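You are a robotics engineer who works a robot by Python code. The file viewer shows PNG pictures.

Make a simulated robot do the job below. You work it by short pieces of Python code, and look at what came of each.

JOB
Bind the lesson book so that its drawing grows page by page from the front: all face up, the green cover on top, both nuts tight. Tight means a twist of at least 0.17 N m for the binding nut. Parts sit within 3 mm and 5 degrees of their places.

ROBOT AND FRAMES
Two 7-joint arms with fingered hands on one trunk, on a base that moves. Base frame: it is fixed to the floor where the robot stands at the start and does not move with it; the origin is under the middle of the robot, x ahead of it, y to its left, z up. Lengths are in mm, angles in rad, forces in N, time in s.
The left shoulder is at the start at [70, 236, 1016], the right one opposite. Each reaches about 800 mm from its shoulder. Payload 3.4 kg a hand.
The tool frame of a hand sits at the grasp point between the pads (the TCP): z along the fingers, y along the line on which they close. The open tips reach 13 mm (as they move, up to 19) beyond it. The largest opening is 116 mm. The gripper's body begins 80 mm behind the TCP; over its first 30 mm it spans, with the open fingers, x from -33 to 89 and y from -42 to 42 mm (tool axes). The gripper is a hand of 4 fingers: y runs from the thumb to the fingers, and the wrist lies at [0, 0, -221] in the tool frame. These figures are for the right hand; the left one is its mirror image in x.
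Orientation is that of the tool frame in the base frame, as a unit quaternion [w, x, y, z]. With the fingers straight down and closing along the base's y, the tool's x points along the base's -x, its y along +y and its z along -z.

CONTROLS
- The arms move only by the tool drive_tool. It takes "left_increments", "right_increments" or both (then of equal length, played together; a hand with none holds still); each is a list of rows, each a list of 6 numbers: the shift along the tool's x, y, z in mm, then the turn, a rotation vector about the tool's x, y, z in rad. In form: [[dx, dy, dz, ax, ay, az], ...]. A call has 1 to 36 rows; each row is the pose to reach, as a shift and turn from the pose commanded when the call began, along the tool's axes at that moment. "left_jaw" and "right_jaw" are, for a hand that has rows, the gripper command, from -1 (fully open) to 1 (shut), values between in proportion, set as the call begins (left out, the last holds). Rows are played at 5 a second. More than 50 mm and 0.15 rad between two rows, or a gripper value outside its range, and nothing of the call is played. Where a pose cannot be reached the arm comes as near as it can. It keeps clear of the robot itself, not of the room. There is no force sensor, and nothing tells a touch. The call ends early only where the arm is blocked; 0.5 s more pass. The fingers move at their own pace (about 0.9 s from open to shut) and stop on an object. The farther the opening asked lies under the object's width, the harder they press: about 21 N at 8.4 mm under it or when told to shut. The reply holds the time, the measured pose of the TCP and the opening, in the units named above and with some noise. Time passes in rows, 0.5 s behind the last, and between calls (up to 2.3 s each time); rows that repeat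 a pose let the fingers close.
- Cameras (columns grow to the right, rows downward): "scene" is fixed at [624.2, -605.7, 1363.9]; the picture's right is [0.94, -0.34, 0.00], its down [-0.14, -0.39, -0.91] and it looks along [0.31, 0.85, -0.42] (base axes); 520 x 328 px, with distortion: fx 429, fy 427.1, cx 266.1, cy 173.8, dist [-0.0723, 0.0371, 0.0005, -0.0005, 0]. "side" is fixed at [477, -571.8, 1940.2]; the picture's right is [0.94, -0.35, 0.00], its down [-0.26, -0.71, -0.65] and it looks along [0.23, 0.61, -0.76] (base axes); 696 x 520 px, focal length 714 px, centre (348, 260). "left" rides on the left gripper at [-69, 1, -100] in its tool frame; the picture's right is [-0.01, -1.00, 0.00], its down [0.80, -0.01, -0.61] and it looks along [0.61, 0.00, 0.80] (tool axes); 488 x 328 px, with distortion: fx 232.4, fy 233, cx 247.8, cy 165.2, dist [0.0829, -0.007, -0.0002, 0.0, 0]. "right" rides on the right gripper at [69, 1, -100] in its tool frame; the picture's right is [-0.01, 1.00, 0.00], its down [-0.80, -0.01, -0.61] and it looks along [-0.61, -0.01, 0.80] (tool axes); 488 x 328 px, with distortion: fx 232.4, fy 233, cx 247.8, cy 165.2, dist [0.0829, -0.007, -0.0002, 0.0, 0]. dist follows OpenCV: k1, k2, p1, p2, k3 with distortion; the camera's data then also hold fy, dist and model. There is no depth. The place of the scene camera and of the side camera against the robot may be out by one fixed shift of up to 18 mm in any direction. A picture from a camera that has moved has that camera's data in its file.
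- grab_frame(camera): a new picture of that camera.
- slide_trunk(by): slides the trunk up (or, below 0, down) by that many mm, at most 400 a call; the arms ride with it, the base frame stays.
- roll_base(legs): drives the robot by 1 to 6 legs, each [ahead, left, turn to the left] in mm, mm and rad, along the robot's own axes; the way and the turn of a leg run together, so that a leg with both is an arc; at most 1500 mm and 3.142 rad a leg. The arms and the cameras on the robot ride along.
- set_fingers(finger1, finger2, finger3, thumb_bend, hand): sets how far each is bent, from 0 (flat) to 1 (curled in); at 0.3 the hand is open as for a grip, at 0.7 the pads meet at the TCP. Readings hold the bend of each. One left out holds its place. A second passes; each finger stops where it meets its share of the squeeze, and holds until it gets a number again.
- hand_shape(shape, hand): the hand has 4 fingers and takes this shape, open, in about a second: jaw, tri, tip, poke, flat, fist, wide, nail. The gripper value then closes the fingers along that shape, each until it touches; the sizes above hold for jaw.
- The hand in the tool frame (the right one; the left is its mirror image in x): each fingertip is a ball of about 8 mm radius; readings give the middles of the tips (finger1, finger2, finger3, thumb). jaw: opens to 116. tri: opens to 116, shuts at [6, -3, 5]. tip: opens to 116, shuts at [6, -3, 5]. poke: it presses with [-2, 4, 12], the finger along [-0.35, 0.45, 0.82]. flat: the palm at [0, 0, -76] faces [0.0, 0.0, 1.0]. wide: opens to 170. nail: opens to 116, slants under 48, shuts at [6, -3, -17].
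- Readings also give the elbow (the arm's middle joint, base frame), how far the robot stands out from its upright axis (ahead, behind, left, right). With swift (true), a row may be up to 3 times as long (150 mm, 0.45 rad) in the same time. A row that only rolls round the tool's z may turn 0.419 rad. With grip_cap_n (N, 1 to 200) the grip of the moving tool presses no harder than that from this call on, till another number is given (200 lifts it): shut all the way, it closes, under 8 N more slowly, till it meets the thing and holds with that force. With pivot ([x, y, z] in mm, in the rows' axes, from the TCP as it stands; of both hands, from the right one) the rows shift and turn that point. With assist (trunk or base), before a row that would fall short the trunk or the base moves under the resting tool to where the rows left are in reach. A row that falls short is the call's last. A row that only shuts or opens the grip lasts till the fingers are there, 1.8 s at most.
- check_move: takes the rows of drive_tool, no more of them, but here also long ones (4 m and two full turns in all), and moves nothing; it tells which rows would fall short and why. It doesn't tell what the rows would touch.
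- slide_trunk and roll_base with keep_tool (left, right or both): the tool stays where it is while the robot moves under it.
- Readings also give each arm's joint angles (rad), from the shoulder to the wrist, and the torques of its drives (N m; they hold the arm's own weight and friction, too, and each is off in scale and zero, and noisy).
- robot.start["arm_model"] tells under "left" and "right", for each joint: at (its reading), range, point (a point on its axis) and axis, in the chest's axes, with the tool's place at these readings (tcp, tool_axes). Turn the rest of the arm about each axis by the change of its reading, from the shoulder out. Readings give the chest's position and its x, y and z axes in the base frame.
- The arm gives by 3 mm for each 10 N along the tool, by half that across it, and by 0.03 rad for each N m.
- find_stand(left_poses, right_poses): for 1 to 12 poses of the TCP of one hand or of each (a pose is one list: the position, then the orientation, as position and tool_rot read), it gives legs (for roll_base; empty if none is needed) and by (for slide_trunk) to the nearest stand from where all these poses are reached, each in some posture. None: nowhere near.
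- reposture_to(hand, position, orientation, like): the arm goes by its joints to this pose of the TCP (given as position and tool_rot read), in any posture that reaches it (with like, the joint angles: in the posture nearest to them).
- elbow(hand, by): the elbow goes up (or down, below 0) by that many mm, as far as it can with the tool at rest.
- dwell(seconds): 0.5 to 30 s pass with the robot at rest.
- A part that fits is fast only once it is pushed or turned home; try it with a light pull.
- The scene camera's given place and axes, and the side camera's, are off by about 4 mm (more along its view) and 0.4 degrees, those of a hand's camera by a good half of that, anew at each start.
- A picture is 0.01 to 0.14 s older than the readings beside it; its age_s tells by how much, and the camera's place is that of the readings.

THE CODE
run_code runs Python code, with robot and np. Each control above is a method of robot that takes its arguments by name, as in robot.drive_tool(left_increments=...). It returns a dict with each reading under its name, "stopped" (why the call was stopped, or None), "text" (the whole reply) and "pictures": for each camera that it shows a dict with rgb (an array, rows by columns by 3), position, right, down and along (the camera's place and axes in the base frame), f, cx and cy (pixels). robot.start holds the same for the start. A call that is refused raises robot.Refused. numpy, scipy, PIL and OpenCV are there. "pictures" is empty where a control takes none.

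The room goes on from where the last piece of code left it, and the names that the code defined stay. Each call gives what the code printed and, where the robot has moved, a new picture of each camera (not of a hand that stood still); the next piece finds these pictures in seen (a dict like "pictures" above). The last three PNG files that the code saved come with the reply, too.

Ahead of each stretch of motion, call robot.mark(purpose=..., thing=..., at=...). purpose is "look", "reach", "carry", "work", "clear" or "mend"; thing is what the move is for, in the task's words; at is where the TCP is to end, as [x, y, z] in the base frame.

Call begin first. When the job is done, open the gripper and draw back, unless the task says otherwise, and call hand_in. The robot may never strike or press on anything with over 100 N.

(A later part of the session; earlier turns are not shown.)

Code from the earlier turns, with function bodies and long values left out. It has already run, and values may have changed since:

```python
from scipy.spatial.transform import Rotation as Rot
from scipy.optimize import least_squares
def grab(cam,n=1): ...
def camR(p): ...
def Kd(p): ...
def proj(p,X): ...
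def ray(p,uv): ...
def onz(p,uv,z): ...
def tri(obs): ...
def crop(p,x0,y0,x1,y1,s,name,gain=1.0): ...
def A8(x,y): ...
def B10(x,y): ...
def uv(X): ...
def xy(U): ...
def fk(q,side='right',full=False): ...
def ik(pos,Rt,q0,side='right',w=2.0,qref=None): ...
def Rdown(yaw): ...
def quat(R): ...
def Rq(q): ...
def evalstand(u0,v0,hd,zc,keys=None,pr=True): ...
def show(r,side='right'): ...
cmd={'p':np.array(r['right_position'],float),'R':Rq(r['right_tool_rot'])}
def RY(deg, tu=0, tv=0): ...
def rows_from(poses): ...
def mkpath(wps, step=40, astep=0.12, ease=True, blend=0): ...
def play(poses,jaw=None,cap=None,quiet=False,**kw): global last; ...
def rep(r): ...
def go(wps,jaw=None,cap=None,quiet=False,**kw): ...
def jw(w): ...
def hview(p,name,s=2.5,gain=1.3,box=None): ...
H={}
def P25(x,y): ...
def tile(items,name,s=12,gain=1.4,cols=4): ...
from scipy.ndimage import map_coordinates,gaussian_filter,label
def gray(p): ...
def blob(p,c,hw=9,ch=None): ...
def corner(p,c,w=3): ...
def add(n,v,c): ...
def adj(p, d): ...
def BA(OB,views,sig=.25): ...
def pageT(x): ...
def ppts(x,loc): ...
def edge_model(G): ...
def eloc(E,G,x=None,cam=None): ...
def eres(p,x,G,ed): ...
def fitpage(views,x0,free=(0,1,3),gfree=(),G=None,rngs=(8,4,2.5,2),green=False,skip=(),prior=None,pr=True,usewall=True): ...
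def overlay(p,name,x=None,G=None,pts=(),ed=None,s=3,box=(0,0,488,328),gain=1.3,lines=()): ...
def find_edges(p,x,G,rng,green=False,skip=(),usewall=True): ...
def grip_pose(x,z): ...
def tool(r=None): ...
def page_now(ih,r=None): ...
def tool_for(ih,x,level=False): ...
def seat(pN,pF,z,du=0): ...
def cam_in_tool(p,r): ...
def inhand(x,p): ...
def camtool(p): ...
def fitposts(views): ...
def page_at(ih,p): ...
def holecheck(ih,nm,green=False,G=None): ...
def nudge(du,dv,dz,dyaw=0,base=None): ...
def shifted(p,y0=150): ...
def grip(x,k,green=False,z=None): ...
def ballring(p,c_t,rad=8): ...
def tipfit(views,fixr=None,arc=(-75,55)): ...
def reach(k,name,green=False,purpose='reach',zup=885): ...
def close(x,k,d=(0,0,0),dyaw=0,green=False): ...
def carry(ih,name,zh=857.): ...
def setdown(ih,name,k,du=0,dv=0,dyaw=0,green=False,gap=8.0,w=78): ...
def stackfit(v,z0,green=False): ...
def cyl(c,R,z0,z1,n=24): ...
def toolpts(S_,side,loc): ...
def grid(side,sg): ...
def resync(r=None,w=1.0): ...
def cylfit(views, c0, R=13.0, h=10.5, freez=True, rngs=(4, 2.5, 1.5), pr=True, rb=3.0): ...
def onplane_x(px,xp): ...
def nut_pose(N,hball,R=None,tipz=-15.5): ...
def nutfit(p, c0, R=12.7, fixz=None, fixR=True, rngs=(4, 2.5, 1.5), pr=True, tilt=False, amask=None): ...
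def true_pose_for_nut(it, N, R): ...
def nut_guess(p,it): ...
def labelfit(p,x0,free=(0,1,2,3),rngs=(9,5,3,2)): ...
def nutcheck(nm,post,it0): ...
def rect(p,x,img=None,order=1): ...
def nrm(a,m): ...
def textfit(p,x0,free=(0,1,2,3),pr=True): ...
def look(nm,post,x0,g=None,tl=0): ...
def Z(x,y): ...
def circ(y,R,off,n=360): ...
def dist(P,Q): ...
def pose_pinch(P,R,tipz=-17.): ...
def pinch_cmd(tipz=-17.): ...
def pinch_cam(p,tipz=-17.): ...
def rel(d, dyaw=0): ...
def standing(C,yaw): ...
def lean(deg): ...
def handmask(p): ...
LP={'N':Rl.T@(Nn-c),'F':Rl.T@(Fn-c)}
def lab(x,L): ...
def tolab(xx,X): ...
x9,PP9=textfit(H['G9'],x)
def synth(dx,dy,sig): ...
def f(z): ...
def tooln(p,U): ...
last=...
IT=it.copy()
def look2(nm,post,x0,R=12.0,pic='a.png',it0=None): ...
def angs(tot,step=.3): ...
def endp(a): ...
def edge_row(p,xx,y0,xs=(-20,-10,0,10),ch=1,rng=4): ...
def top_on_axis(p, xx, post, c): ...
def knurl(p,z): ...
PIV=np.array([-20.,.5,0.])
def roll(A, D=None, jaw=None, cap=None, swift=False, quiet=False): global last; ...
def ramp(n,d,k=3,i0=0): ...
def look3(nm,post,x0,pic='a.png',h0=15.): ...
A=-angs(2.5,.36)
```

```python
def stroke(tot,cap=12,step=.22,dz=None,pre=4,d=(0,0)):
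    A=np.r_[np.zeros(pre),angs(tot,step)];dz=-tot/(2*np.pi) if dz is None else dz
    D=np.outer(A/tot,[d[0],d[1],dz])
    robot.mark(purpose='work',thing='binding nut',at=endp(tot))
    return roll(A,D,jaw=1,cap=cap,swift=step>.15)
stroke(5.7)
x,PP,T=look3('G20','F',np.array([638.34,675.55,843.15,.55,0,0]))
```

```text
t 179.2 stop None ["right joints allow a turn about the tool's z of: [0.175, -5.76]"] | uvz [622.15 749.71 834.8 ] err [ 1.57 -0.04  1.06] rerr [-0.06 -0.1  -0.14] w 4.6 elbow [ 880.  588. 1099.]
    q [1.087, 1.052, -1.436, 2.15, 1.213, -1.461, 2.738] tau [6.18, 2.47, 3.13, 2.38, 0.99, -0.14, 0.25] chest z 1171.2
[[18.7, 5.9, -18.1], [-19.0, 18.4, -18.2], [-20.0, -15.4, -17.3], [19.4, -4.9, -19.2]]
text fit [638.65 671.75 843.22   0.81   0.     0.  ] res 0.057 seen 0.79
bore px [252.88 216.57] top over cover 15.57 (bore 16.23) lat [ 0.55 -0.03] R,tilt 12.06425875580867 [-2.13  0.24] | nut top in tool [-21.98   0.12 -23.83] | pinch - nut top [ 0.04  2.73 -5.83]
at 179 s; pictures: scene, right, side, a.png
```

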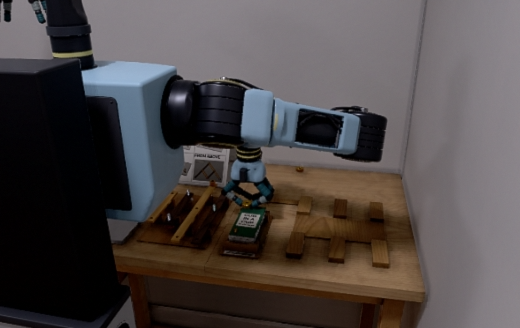

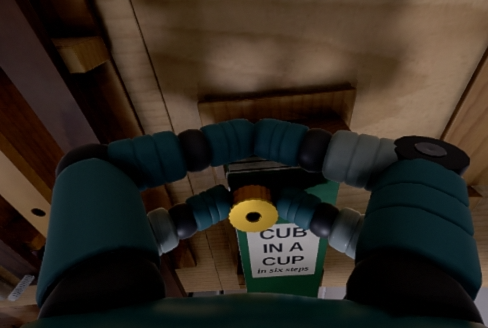

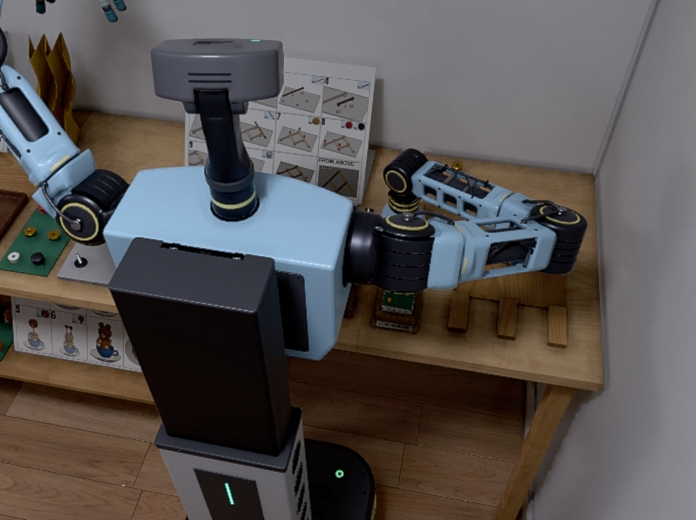

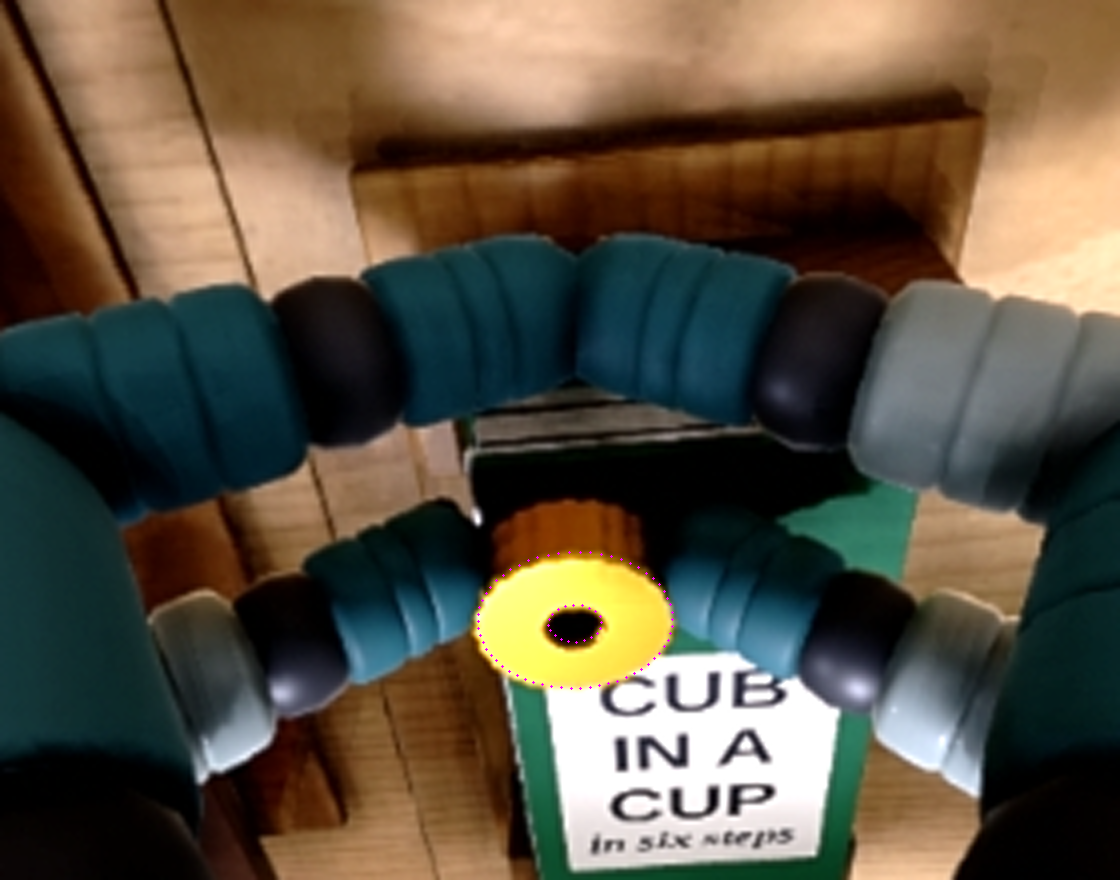

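```python
ps=grab('scene',24);H['G20s']=ps
def shift(a,b,box):
    x0,y0,x1,y1=box;A=a['rgbf'][y0:y1,x0:x1].mean(2);Y,X=np.mgrid[y0:y1,x0:x1].astype(float);g=b['rgbf'].mean(2)
    def f(z):
        B=map_coordinates(g,[Y+z[1],X+z[0]],order=3);M=np.c_[B.ravel(),np.ones(B.size)];return M@np.linalg.lstsq(M,A.ravel(),rcond=None)[0]-A.ravel()
    s=least_squares(f,[0.01,0.01],loss='soft_l1',f_scale=3);return s.x,np.std(s.fun)
for nm,box in [('jig front',(216,240,266,262)),('label',(234,214,262,230)),('kit',(140,225,205,250)),('riser',(285,225,400,270))]:
    print(nm,shift(H['G17s'],ps,box),shift(H['G9s'],ps,box))
tile([(H['G17s'],(244,226),40),(ps,(244,226),40)],'a.png',s=9,gain=1.8)
```

```text
jig front (array([-0.01,  0.04]), np.float64(1.9401409360860746)) (array([-0.01, -0.  ]), np.float64(2.13788977455442))
label (array([ 0.15, -0.03]), np.float64(8.088106130025356)) (array([ 0.31, -0.29]), np.float64(20.125833829263243))
kit (array([ 0., -0.]), np.float64(0.33788492494473205)) (array([0., 0.]), np.float64(0.8542780320730315))
riser (array([-0.01,  0.  ]), np.float64(1.155695537850387)) (array([-0.1 , -0.26]), np.float64(6.5918005037009015))
tile origin 204 186 scale 9.0
tile origin 204 186 scale 9.0
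at 179 s; pictures: a.png
```

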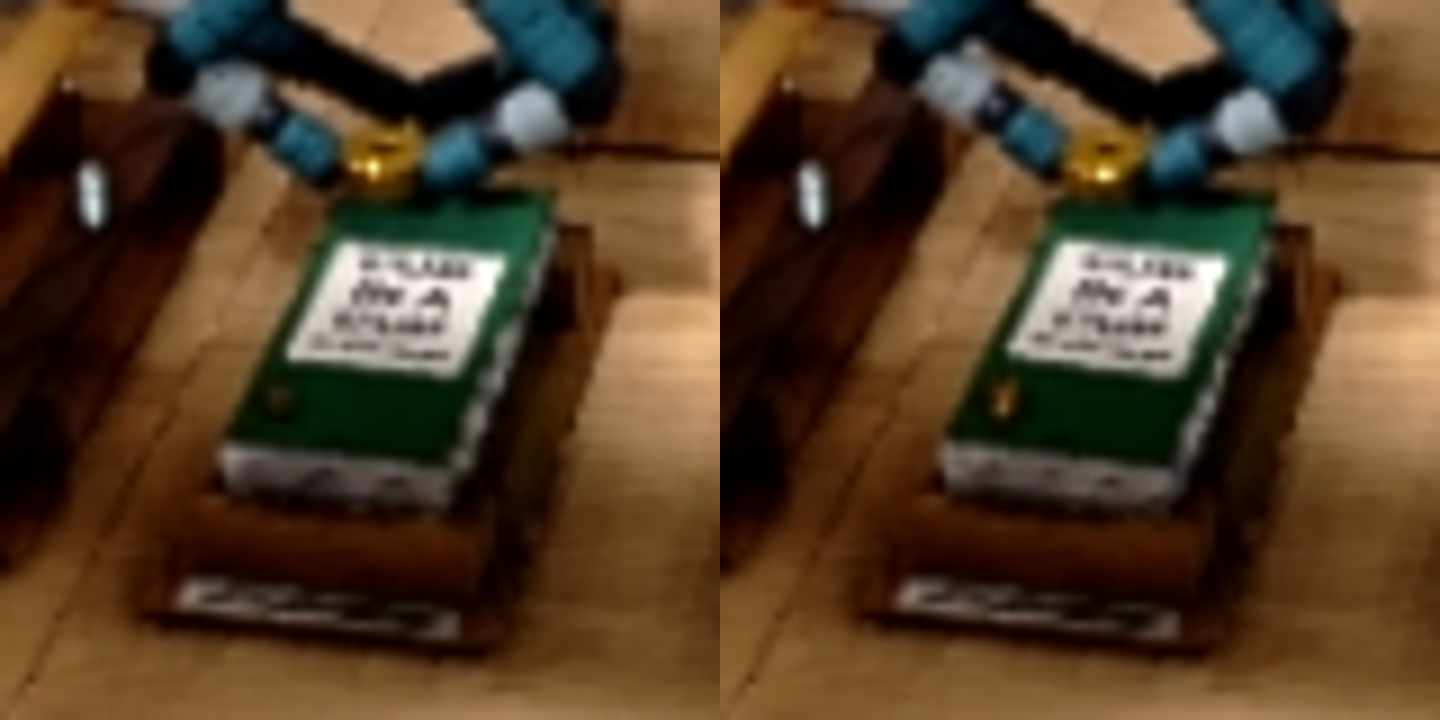

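```python
for nm,box in [('near end',(228,232,256,244)),('near post',(231,226,239,234)),('label near',(234,221,260,230)),('label far',(238,210,262,218)),('far edge',(248,204,268,211))]:
    print(nm,shift(H['G17s'],ps,box),shift(H['G9s'],H['G17s'],box))
for k,x0 in [('G17',[638.34,675.55,843.15,.55,0,0]),('G19',[639.5,672,844,.5,0,0]),('G20',x),('G18',x9)]:
    print(k);textfit(H[k],x0,free=(0,1,2,3,4,5))
hview(H['G20'],'a.png',s=3,gain=2.0);hview(H['G17'],'b.png',s=3,gain=2.0)
```

```text
near end (array([0.11, 0.12]), np.float64(4.972228514140175)) (array([-0.06, -0.15]), np.float64(3.212976589704979))
near post (array([ 0.09, -0.67]), np.float64(6.059111261820103)) (array([-0.13,  0.28]), np.float64(4.6095672168255))
label near (array([ 0.15, -0.02]), np.float64(8.063104410016221)) (array([-0.02, -0.05]), np.float64(15.014211138289166))
label far (array([ 0.17, -0.06]), np.float64(5.726770709179057)) (array([ 0.29, -0.03]), np.float64(18.921962178695786))
far edge (array([0.19, 0.06]), np.float64(3.489161577664415)) (array([-2.12, -1.47]), np.float64(22.970219065691484))
G17
text fit [638.35 675.29 842.98   0.62  -0.08  -0.37] res 0.055 seen 0.79
G19
text fit [639.58 672.3  844.27   0.54   0.09  -0.09] res 0.090 seen 0.51
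G20
text fit [638.69 672.22 843.5    0.56  -0.03   1.41] res 0.054 seen 0.79
G18
text fit [636.73 668.5  842.19   0.47   0.14  -0.25] res 0.054 seen 0.71
at 179 s; pictures: a.png, b.png
```

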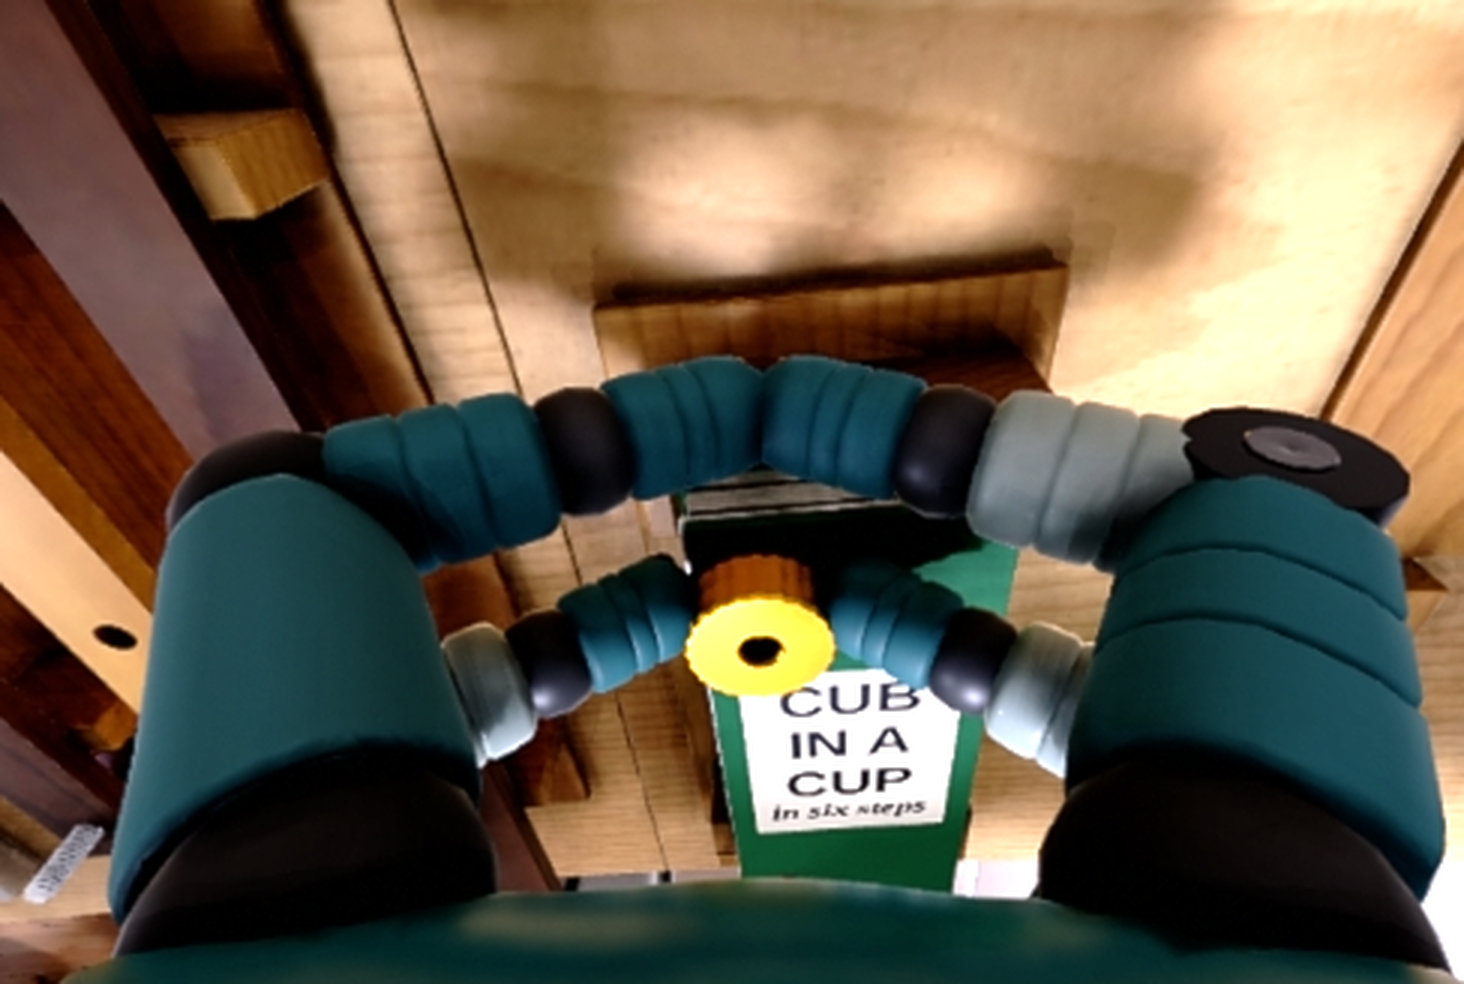

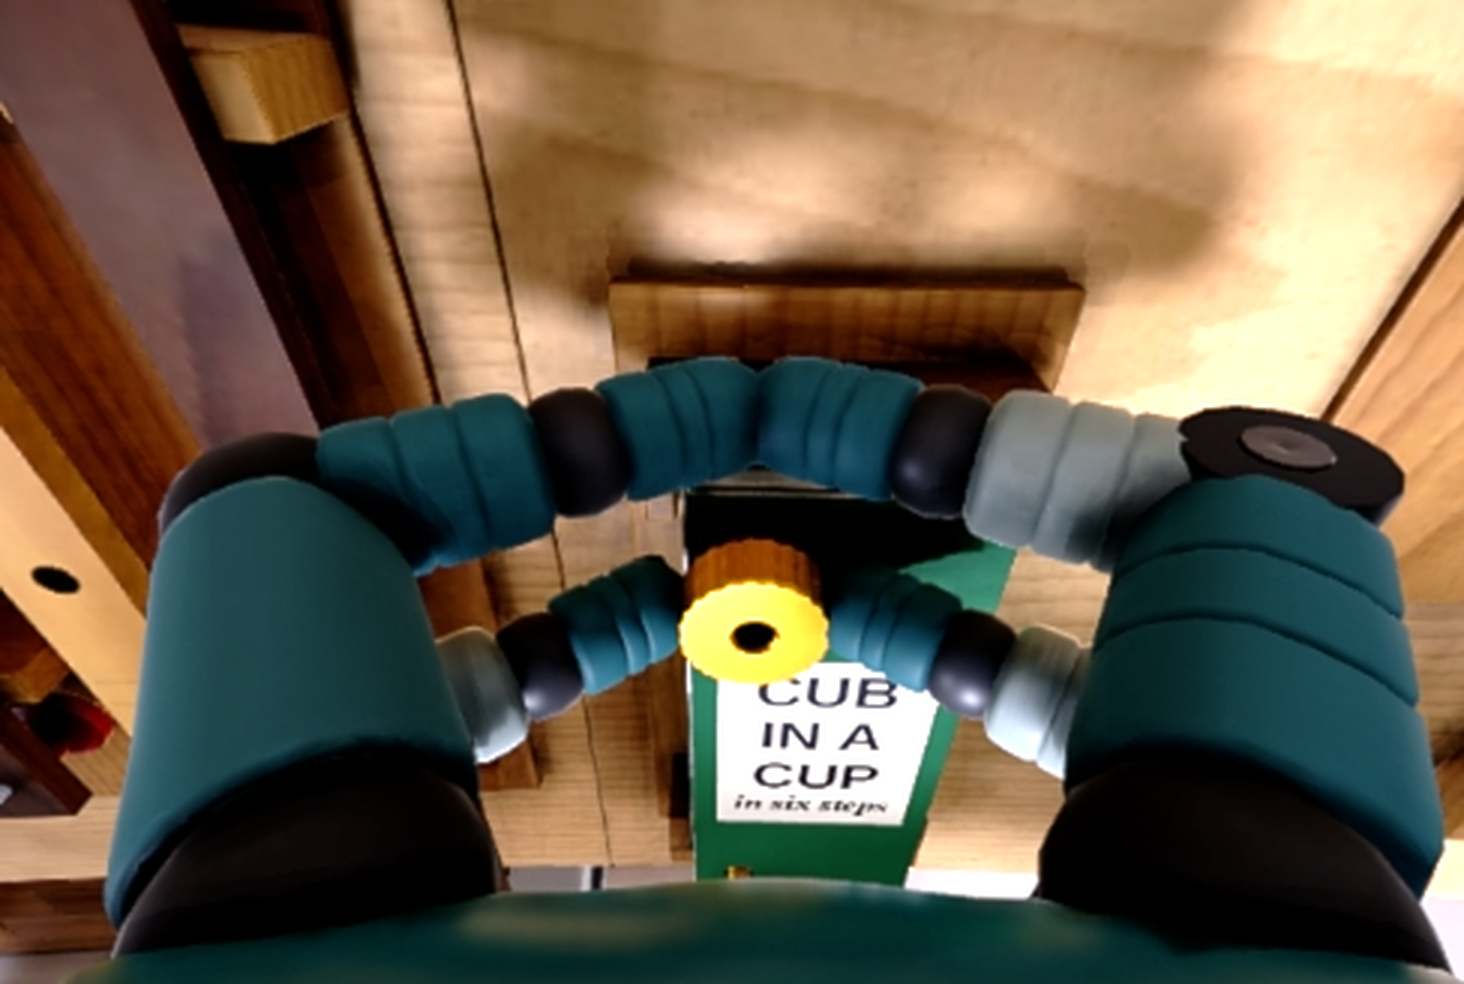

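```python
LP['F']=LP['F']+[0,-.6,0]
def back(tot,d=(0,0,0),up=2.5,step=.38):
    A=np.r_[0,-angs(tot,step)];n=len(A)
    robot.mark(purpose='work',thing='binding nut',at=endp(-tot))
    return roll(A,ramp(n,[d[0],d[1],up],2,1)+ramp(n,[0,0,d[2]-up],3,n-3),jaw=jw(36),swift=True)
xfar=np.array([639.5,672.3,844.2,.5,0,0])
back(5.7,(-.3,-.7,.7))
x,PP,T=look3('G21','F',xfar)
print(textfit(H['G21'],x,free=(0,1,2,3,4,5))[0])
```

```text
t 183.8 stop None ["right joints allow a turn about the tool's z of: [5.934, 0.0]"] | uvz [630.74 746.35 834.8 ] err [-0.45  0.98  0.36] rerr [ 0.    0.   -0.15] w 35.5 elbow [ 882.  594. 1143.]
    q [1.449, 1.08, -1.829, 2.168, 1.307, -1.306, -2.932] tau [8.23, 1.02, 4.11, 0.92, 0.04, 0.27, 0.17] chest z 1169.5
[[18.7, 25.2, -17.2], [-19.2, 25.4, -16.6], [-18.9, -24.9, -16.0], [18.5, -24.9, -17.1]]
text fit [640.74 671.93 843.96   0.36   0.     0.  ] res 0.091 seen 0.54
bore px [256.98 213.78] top over cover 15.75 (bore 15.83) lat [-0.25  0.18] R,tilt 12.622047532624169 [-1.47  0.41] | nut top in tool [-20.08   2.82 -24.31] | pinch - nut top [-1.75  2.37 -6.31]
text fit [640.92 672.6  844.47   0.49   0.16  -0.35] res 0.089 seen 0.54
[640.92 672.6  844.47   0.49   0.16  -0.35]
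at 184 s; pictures: scene, right, side, a.png
```

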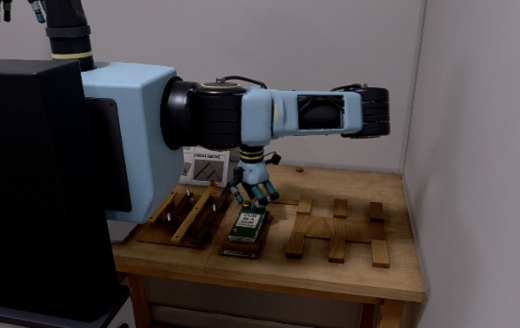

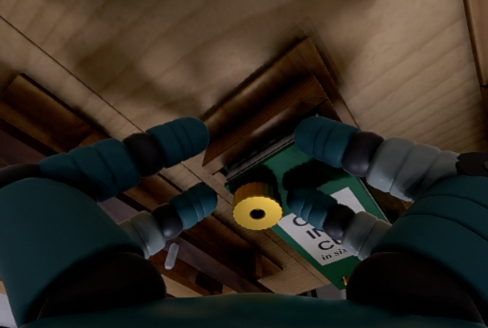

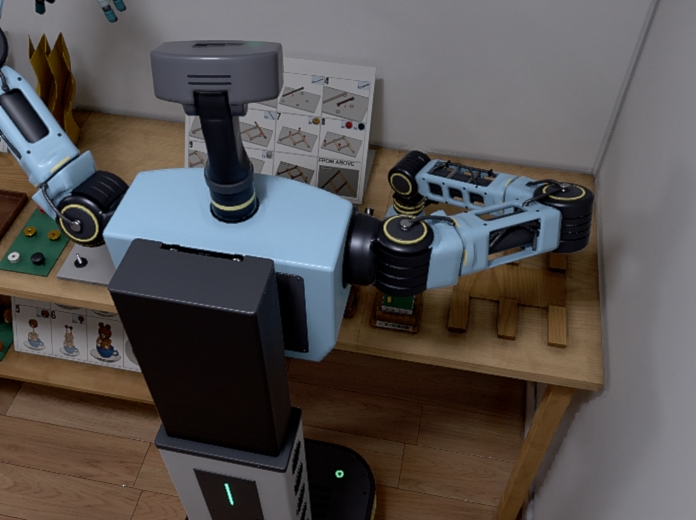

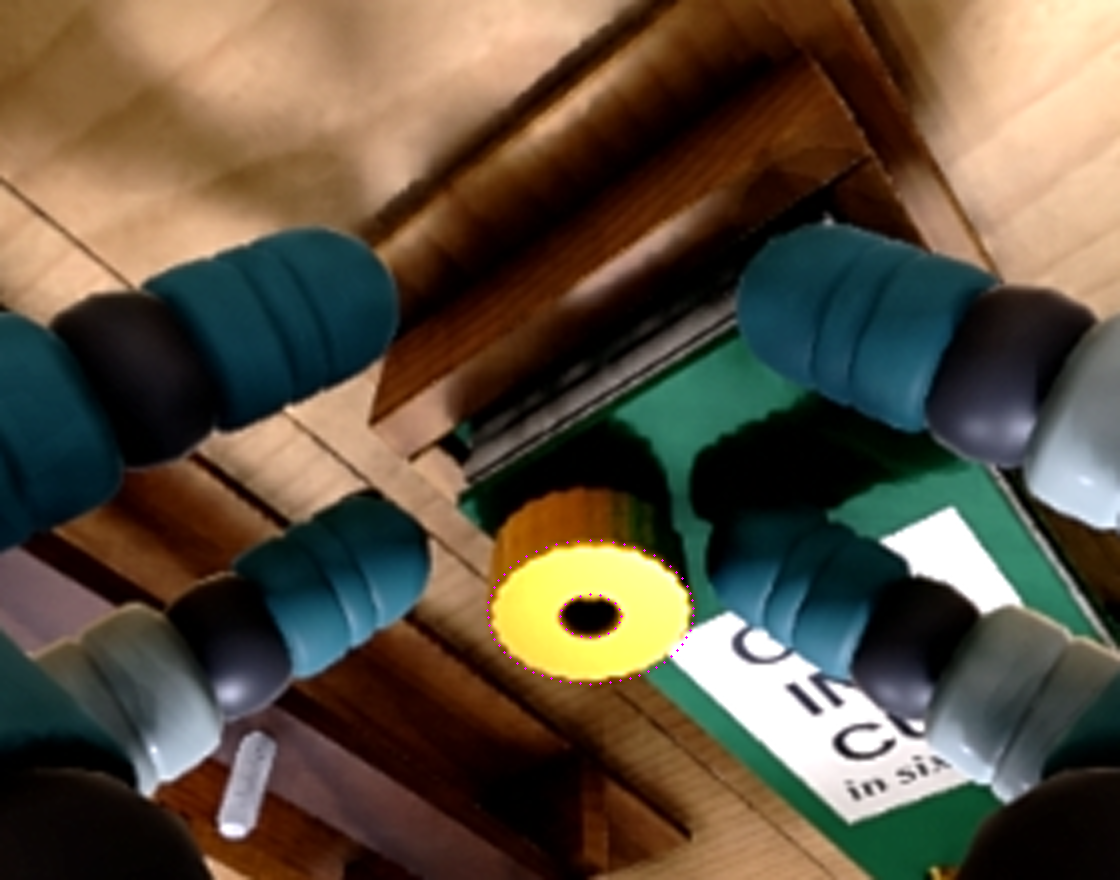

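```python
def stroke(tot,cap=12,step=.22,dz=None,pre=3,d=(0,0,0)):
    A=np.r_[np.zeros(pre),angs(tot,step)];dz=-tot/(2*np.pi) if dz is None else dz
    D=np.outer(A/tot,[0,0,dz])+ramp(len(A),d,pre)
    robot.mark(purpose='work',thing='binding nut',at=endp(tot))
    return roll(A,D,jaw=1,cap=cap,swift=step>.15)
stroke(5.7,d=(1.2,-1.4,1.6),pre=5)
xback=np.array([638.5,674,843.2,.55,0,0])
x,PP,T=look3('G22','F',xback)
print(textfit(H['G22'],x,free=(0,1,2,3,4,5))[0])
```

```text
t 192.2 stop None ["right joints allow a turn about the tool's z of: [0.175, -5.76]"] | uvz [622.11 749.21 835.9 ] err [0.63 1.57 0.76] rerr [-0.14  0.22  0.12] w 5.2 elbow [ 882.  589. 1101.]
    q [1.117, 1.061, -1.454, 2.159, 1.234, -1.457, 2.737] tau [5.92, 2.56, 3.26, 2.9, 1.17, -0.23, 0.26] chest z 1168.9
[[19.3, 5.9, -19.1], [-18.7, 18.8, -18.3], [-18.7, -14.2, -19.2], [19.3, -4.5, -19.4]]
text fit [641.02 668.85 843.27   0.38   0.     0.  ] res 0.070 seen 0.81
bore px [255.5  216.87] top over cover 14.44 (bore 15.20) lat [ 0.38 -0.01] R,tilt 12.768301107635983 [0.16 4.18] | nut top in tool [-25.34   1.31 -21.09] | pinch - nut top [-0.96  6.15 -3.12]
text fit [641.02 671.16 844.74   0.11   0.49   4.05] res 0.053 seen 0.80
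[641.02 671.16 844.74   0.11   0.49   4.05]
at 192 s; pictures: scene, right, side, a.png
```

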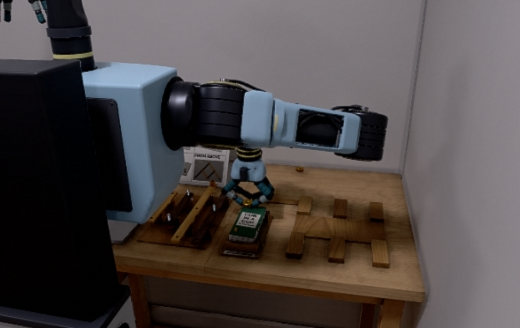

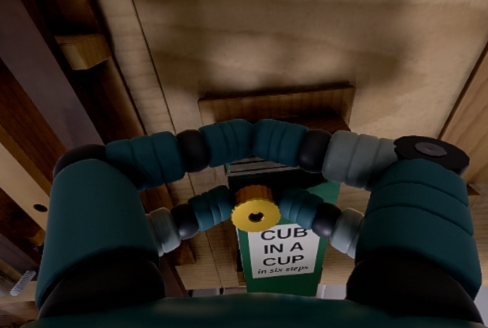

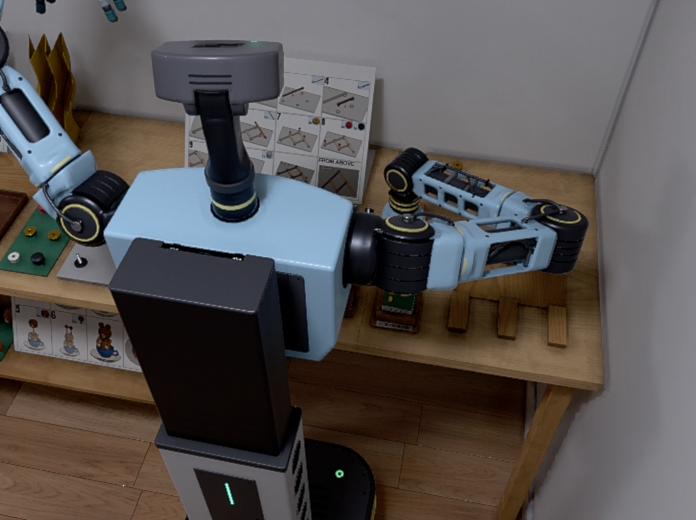

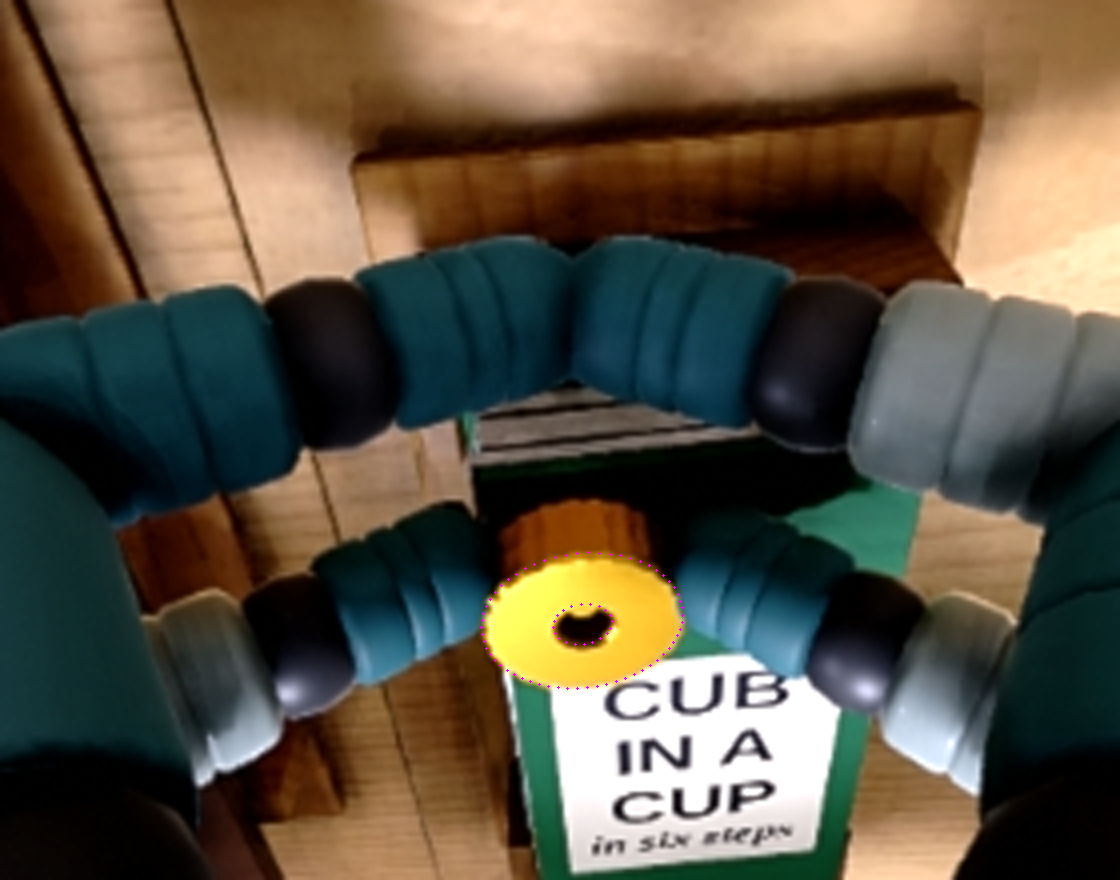

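```python
back(5.7,(0,-.3,0.))
x,PP,T=look3('G23','F',xfar)
print(textfit(H['G23'],x,free=(0,1,2,3,4,5))[0])
ps=grab('scene',24);H['G23s']=ps
tile([(H['G9s'],(244,226),40),(ps,(244,226),40)],'b.png',s=9,gain=1.8)
```

```text
t 196.9 stop None ["right joints allow a turn about the tool's z of: [5.934, 0.0]"] | uvz [631.63 743.6  834.4 ] err [-0.76 -0.07 -0.74] rerr [-0.17 -0.16  0.19] w 36.2 elbow [ 886.  590. 1139.]
    q [1.407, 1.093, -1.789, 2.176, 1.293, -1.321, -2.943] tau [7.55, 2.38, 4.57, 1.47, 0.16, 0.33, 0.17] chest z 1171.1
[[18.9, 25.3, -17.4], [-19.7, 24.7, -16.9], [-19.5, -25.5, -17.0], [19.8, -24.3, -15.8]]
text fit [640.94 670.17 842.31  -0.05   0.     0.  ] res 0.081 seen 0.54
bore px [250.67 210.3 ] top over cover 14.21 (bore 14.64) lat [-0.97  0.7 ] R,tilt 12.492588473376996 [-1.39  0.84] | nut top in tool [-19.82   0.72 -21.95] | pinch - nut top [-0.23  0.88 -3.95]
text fit [641.   670.45 842.55   0.02   0.06  -0.23] res 0.080 seen 0.54
[641.   670.45 842.55   0.02   0.06  -0.23]
tile origin 204 186 scale 9.0
tile origin 204 186 scale 9.0
at 197 s; pictures: scene, right, side, a.png, b.png
```

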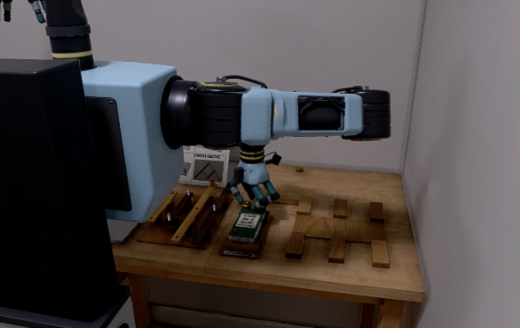

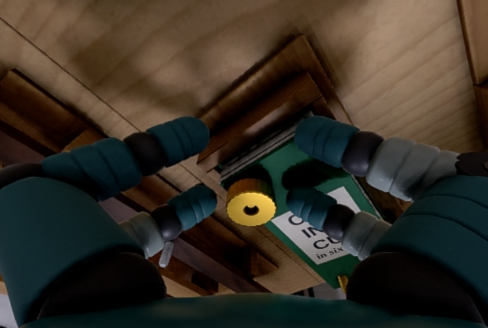

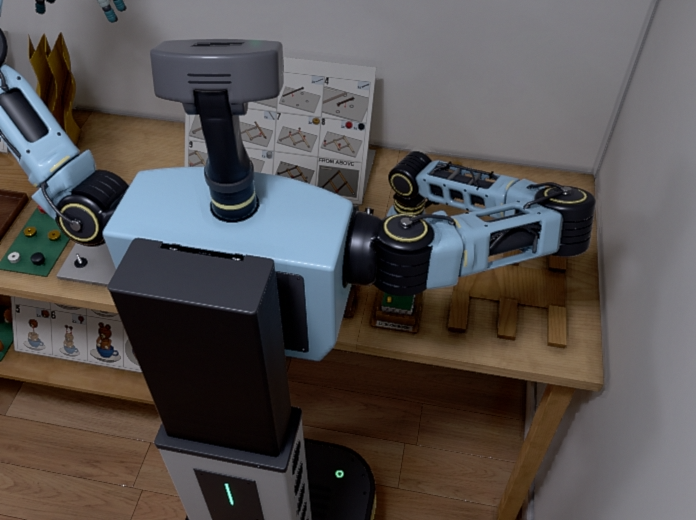

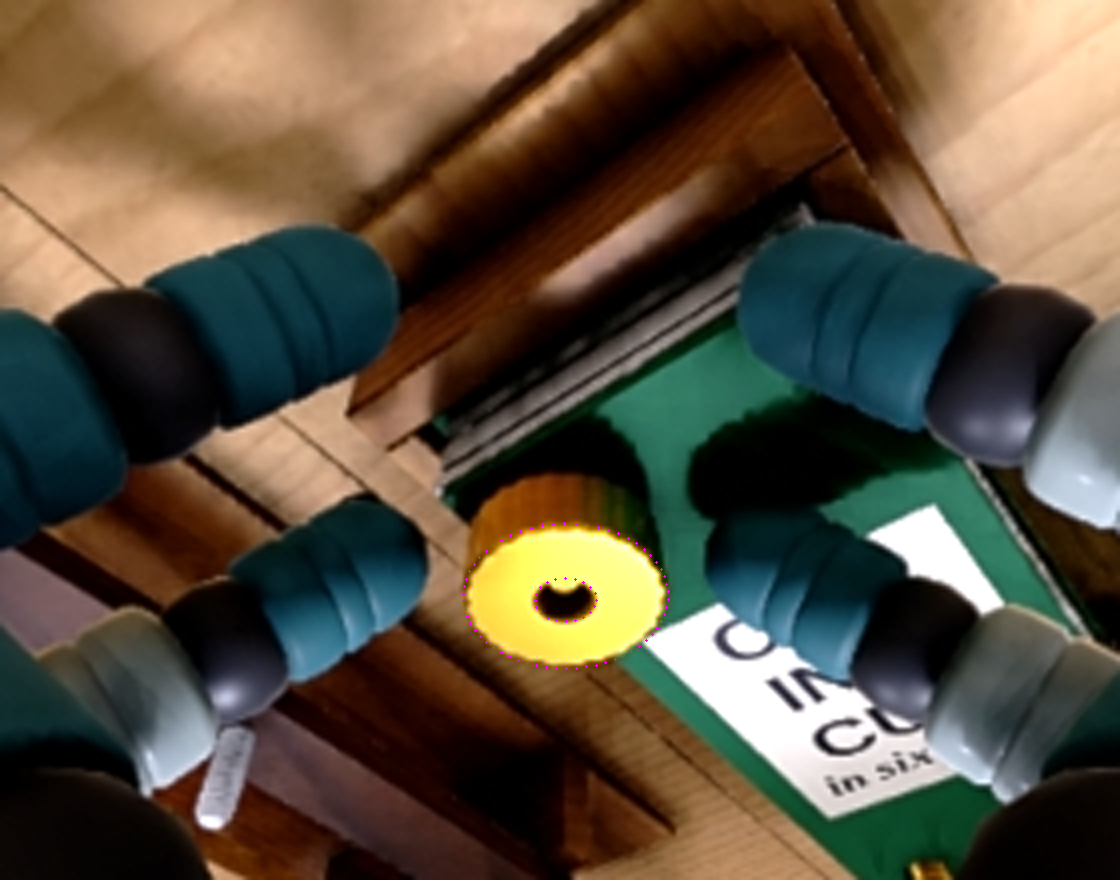

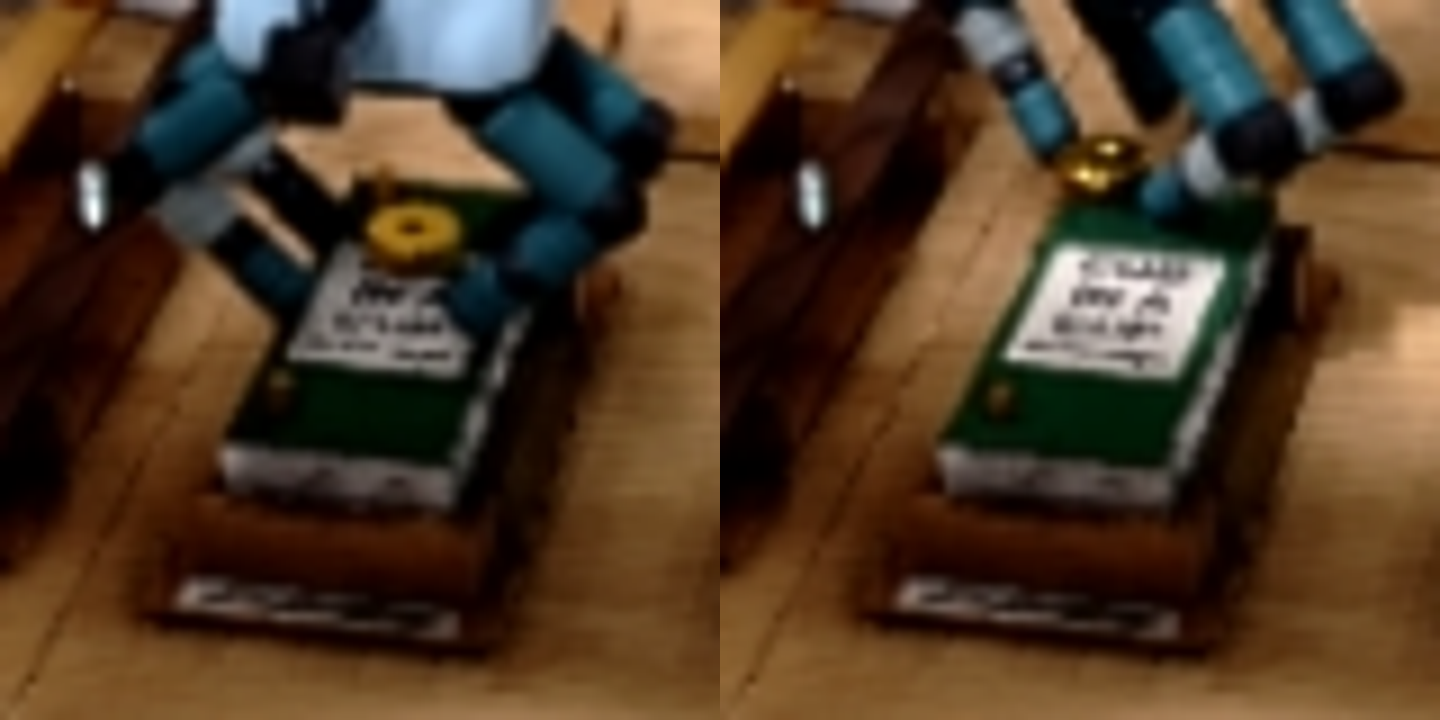

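```python
PIV=np.array([-19.3,.5,0.])
stroke(5.7,d=(.1,-.8,0),pre=4,step=.25)
def look4(nm,post,x0,h0=14.):
    p=grab('right',8);H[nm]=p;x,PP=textfit(p,x0,pr=False);x,PP=textfit(p,x,free=(0,1,2,3,4,5))
    L=np.r_[LP[post][:2],h0];g0=lab(x,L)
    b=blob(p,proj(p,xy(g0))[0],10,ch=1)[0];b=blob(p,b,9,ch=1)[0];g1=uv(onz(p,b,g0[2])[0])
    z,it,M=nutfit(p,g1,R=12.2,fixz=g0[2],fixR=False,tilt=True,rngs=(5,4,2.5,1.5),pr=False)
    h,lat=top_on_axis(p,x,post,z);T=lab(x,np.r_[LP[post][:2]+lat,h])
    print('bore px',b,'top over cover %.2f'%h,'lat',lat,'R,tilt',z[3],z[5:],'| nut top in tool',tooln(p,T),'| pinch - nut top',nut_guess(p,[-19.25,0,-18])-T)
    overlay(p,'a.png',pts=list(M[0]),s=4,box=(110,60,390,280),gain=1.6)
    return x,PP,T
x,PP,T=look4('G24','F',xback)
```

```text
t 208.0 stop None ["right joints allow a turn about the tool's z of: [0.175, -5.76]"] | uvz [621.45 746.68 833.4 ] err [-0.51  0.27 -0.83] rerr [-0.1   0.06 -0.04] w 6.4 elbow [ 880.  586. 1099.]
    q [1.094, 1.061, -1.438, 2.166, 1.22, -1.464, 2.742] tau [6.11, 2.9, 3.92, 2.49, 0.62, 0.08, 0.23] chest z 1167.7
[[19.5, 5.2, -19.2], [-19.0, 18.3, -17.2], [-18.1, -16.1, -18.3], [18.9, -5.9, -18.6]]
text fit [638.95 673.08 843.71  -0.02  -0.18   1.76] res 0.051 seen 0.81
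bore px [252.07 211.33] top over cover 12.49 lat [-1.12  0.02] R,tilt 12.188206535344351 [-1.23  3.98] | nut top in tool [-20.05  -0.01 -21.86] | pinch - nut top [ 0.05  0.79 -3.86]
at 208 s; pictures: scene, right, side, a.png
```

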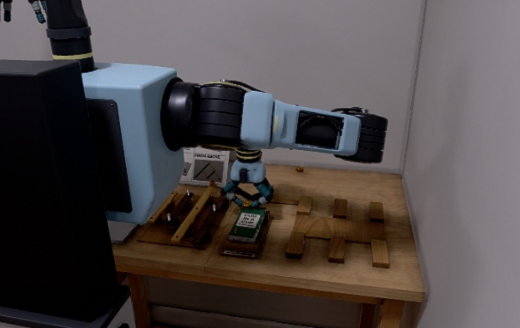

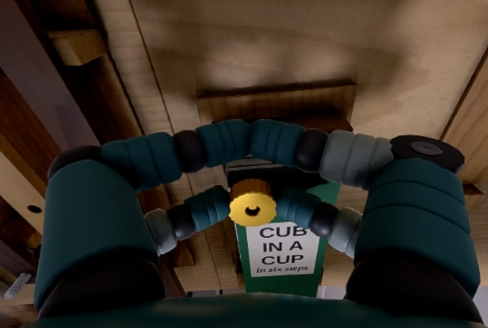

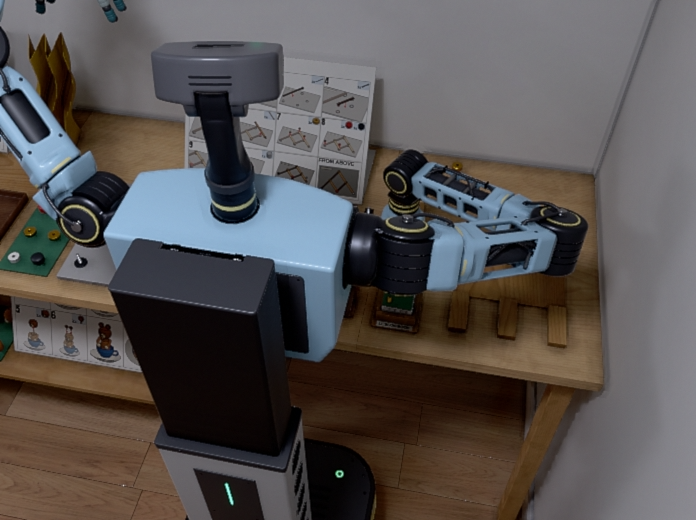

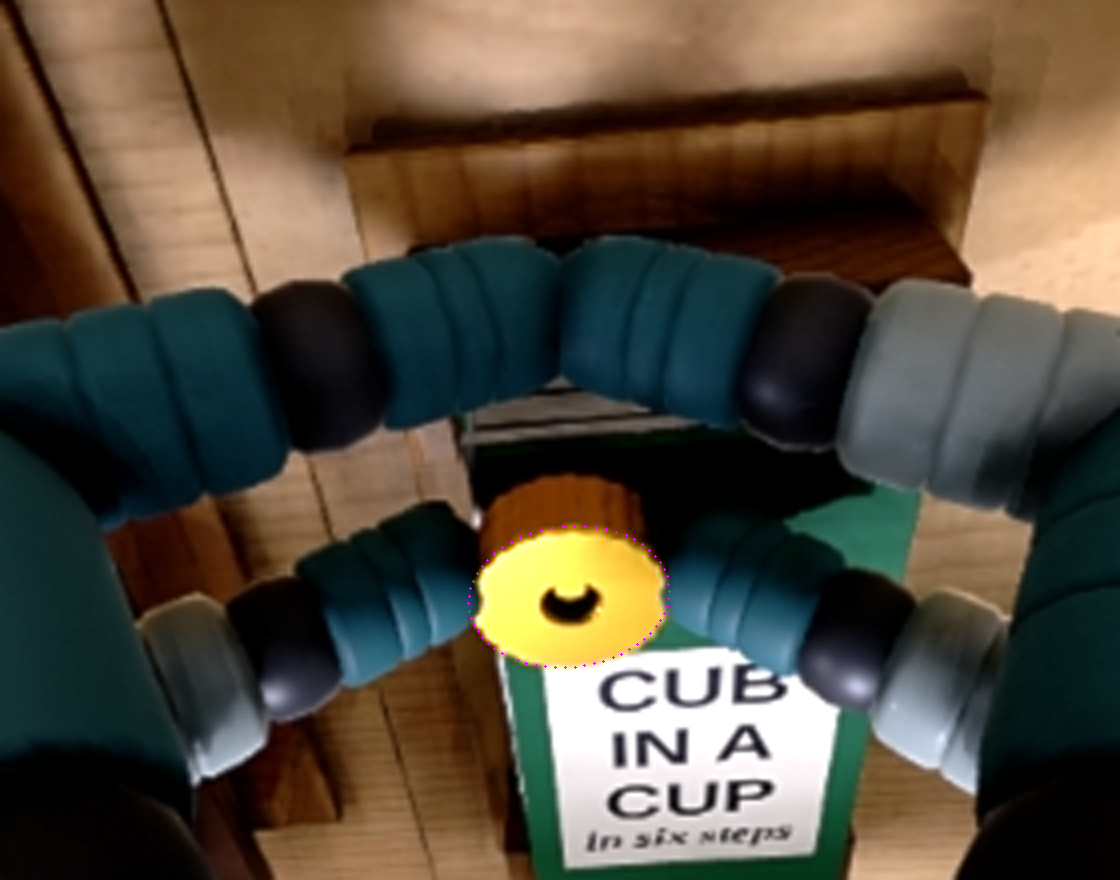

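```python
back(5.7,(0,0,0.6))
x,PP,T=look4('G25','F',xfar,13.)
def gauge(k,c=None):
    p=H[k];g=p['rgbf'][...,1];c=blob(p,c or (252,212),10,ch=1)[0];c=blob(p,c,9,ch=1)[0]
    ys=np.arange(-9,9,.05);pr=np.mean([map_coordinates(g,[c[1]+ys,c[0]+dx+0*ys],order=3) for dx in(-1,0,1)],0)
    t=(pr.min()+np.median([pr[0],pr[-1]]))/2;d=ys[pr<t];return round(d.max()-d.min(),2)
print({k:gauge(k) for k in ['G17','G19','G20','G21','G22','G23','G24','G25']})
tile([(H[k],blob(H[k],(253,212),10,ch=1)[0],11) for k in ['G19','G21','G23','G25']],'b.png',s=16,gain=1.2)
```

```text
t 213.1 stop None ["right joints allow a turn about the tool's z of: [5.934, 0.0]"] | uvz [633.73 740.43 834.8 ] err [ 1.24 -2.44 -0.03] rerr [-0.17 -0.16 -0.04] w 36.0 elbow [ 884.  590. 1142.]
    q [1.44, 1.101, -1.82, 2.189, 1.3, -1.309, -2.936] tau [7.15, 1.27, 4.23, 1.62, 0.08, 0.33, 0.14] chest z 1169.4
[[18.9, 25.1, -17.1], [-20.0, 24.6, -16.7], [-18.8, -24.6, -17.2], [19.5, -25.6, -16.1]]
text fit [640.89 671.38 843.12  -0.22   0.11  -0.09] res 0.076 seen 0.55
bore px [246.4  208.03] top over cover 13.64 lat [-0.9   0.69] R,tilt 12.538002853417831 [-1.92  0.6 ] | nut top in tool [-18.23  -2.58 -21.75] | pinch - nut top [ 1.46 -2.35 -3.75]
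{'G17': np.float64(10.4), 'G19': np.float64(10.3), 'G20': np.float64(9.85), 'G21': np.float64(9.7), 'G22': np.float64(7.85), 'G23': np.float64(7.6), 'G24': np.float64(6.3), 'G25': np.float64(6.25)}
tile origin 242 201 scale 16.0
tile origin 246 203 scale 16.0
tile origin 240 199 scale 16.0
tile origin 235 197 scale 16.0
at 213 s; pictures: scene, right, side, a.png, b.png
```

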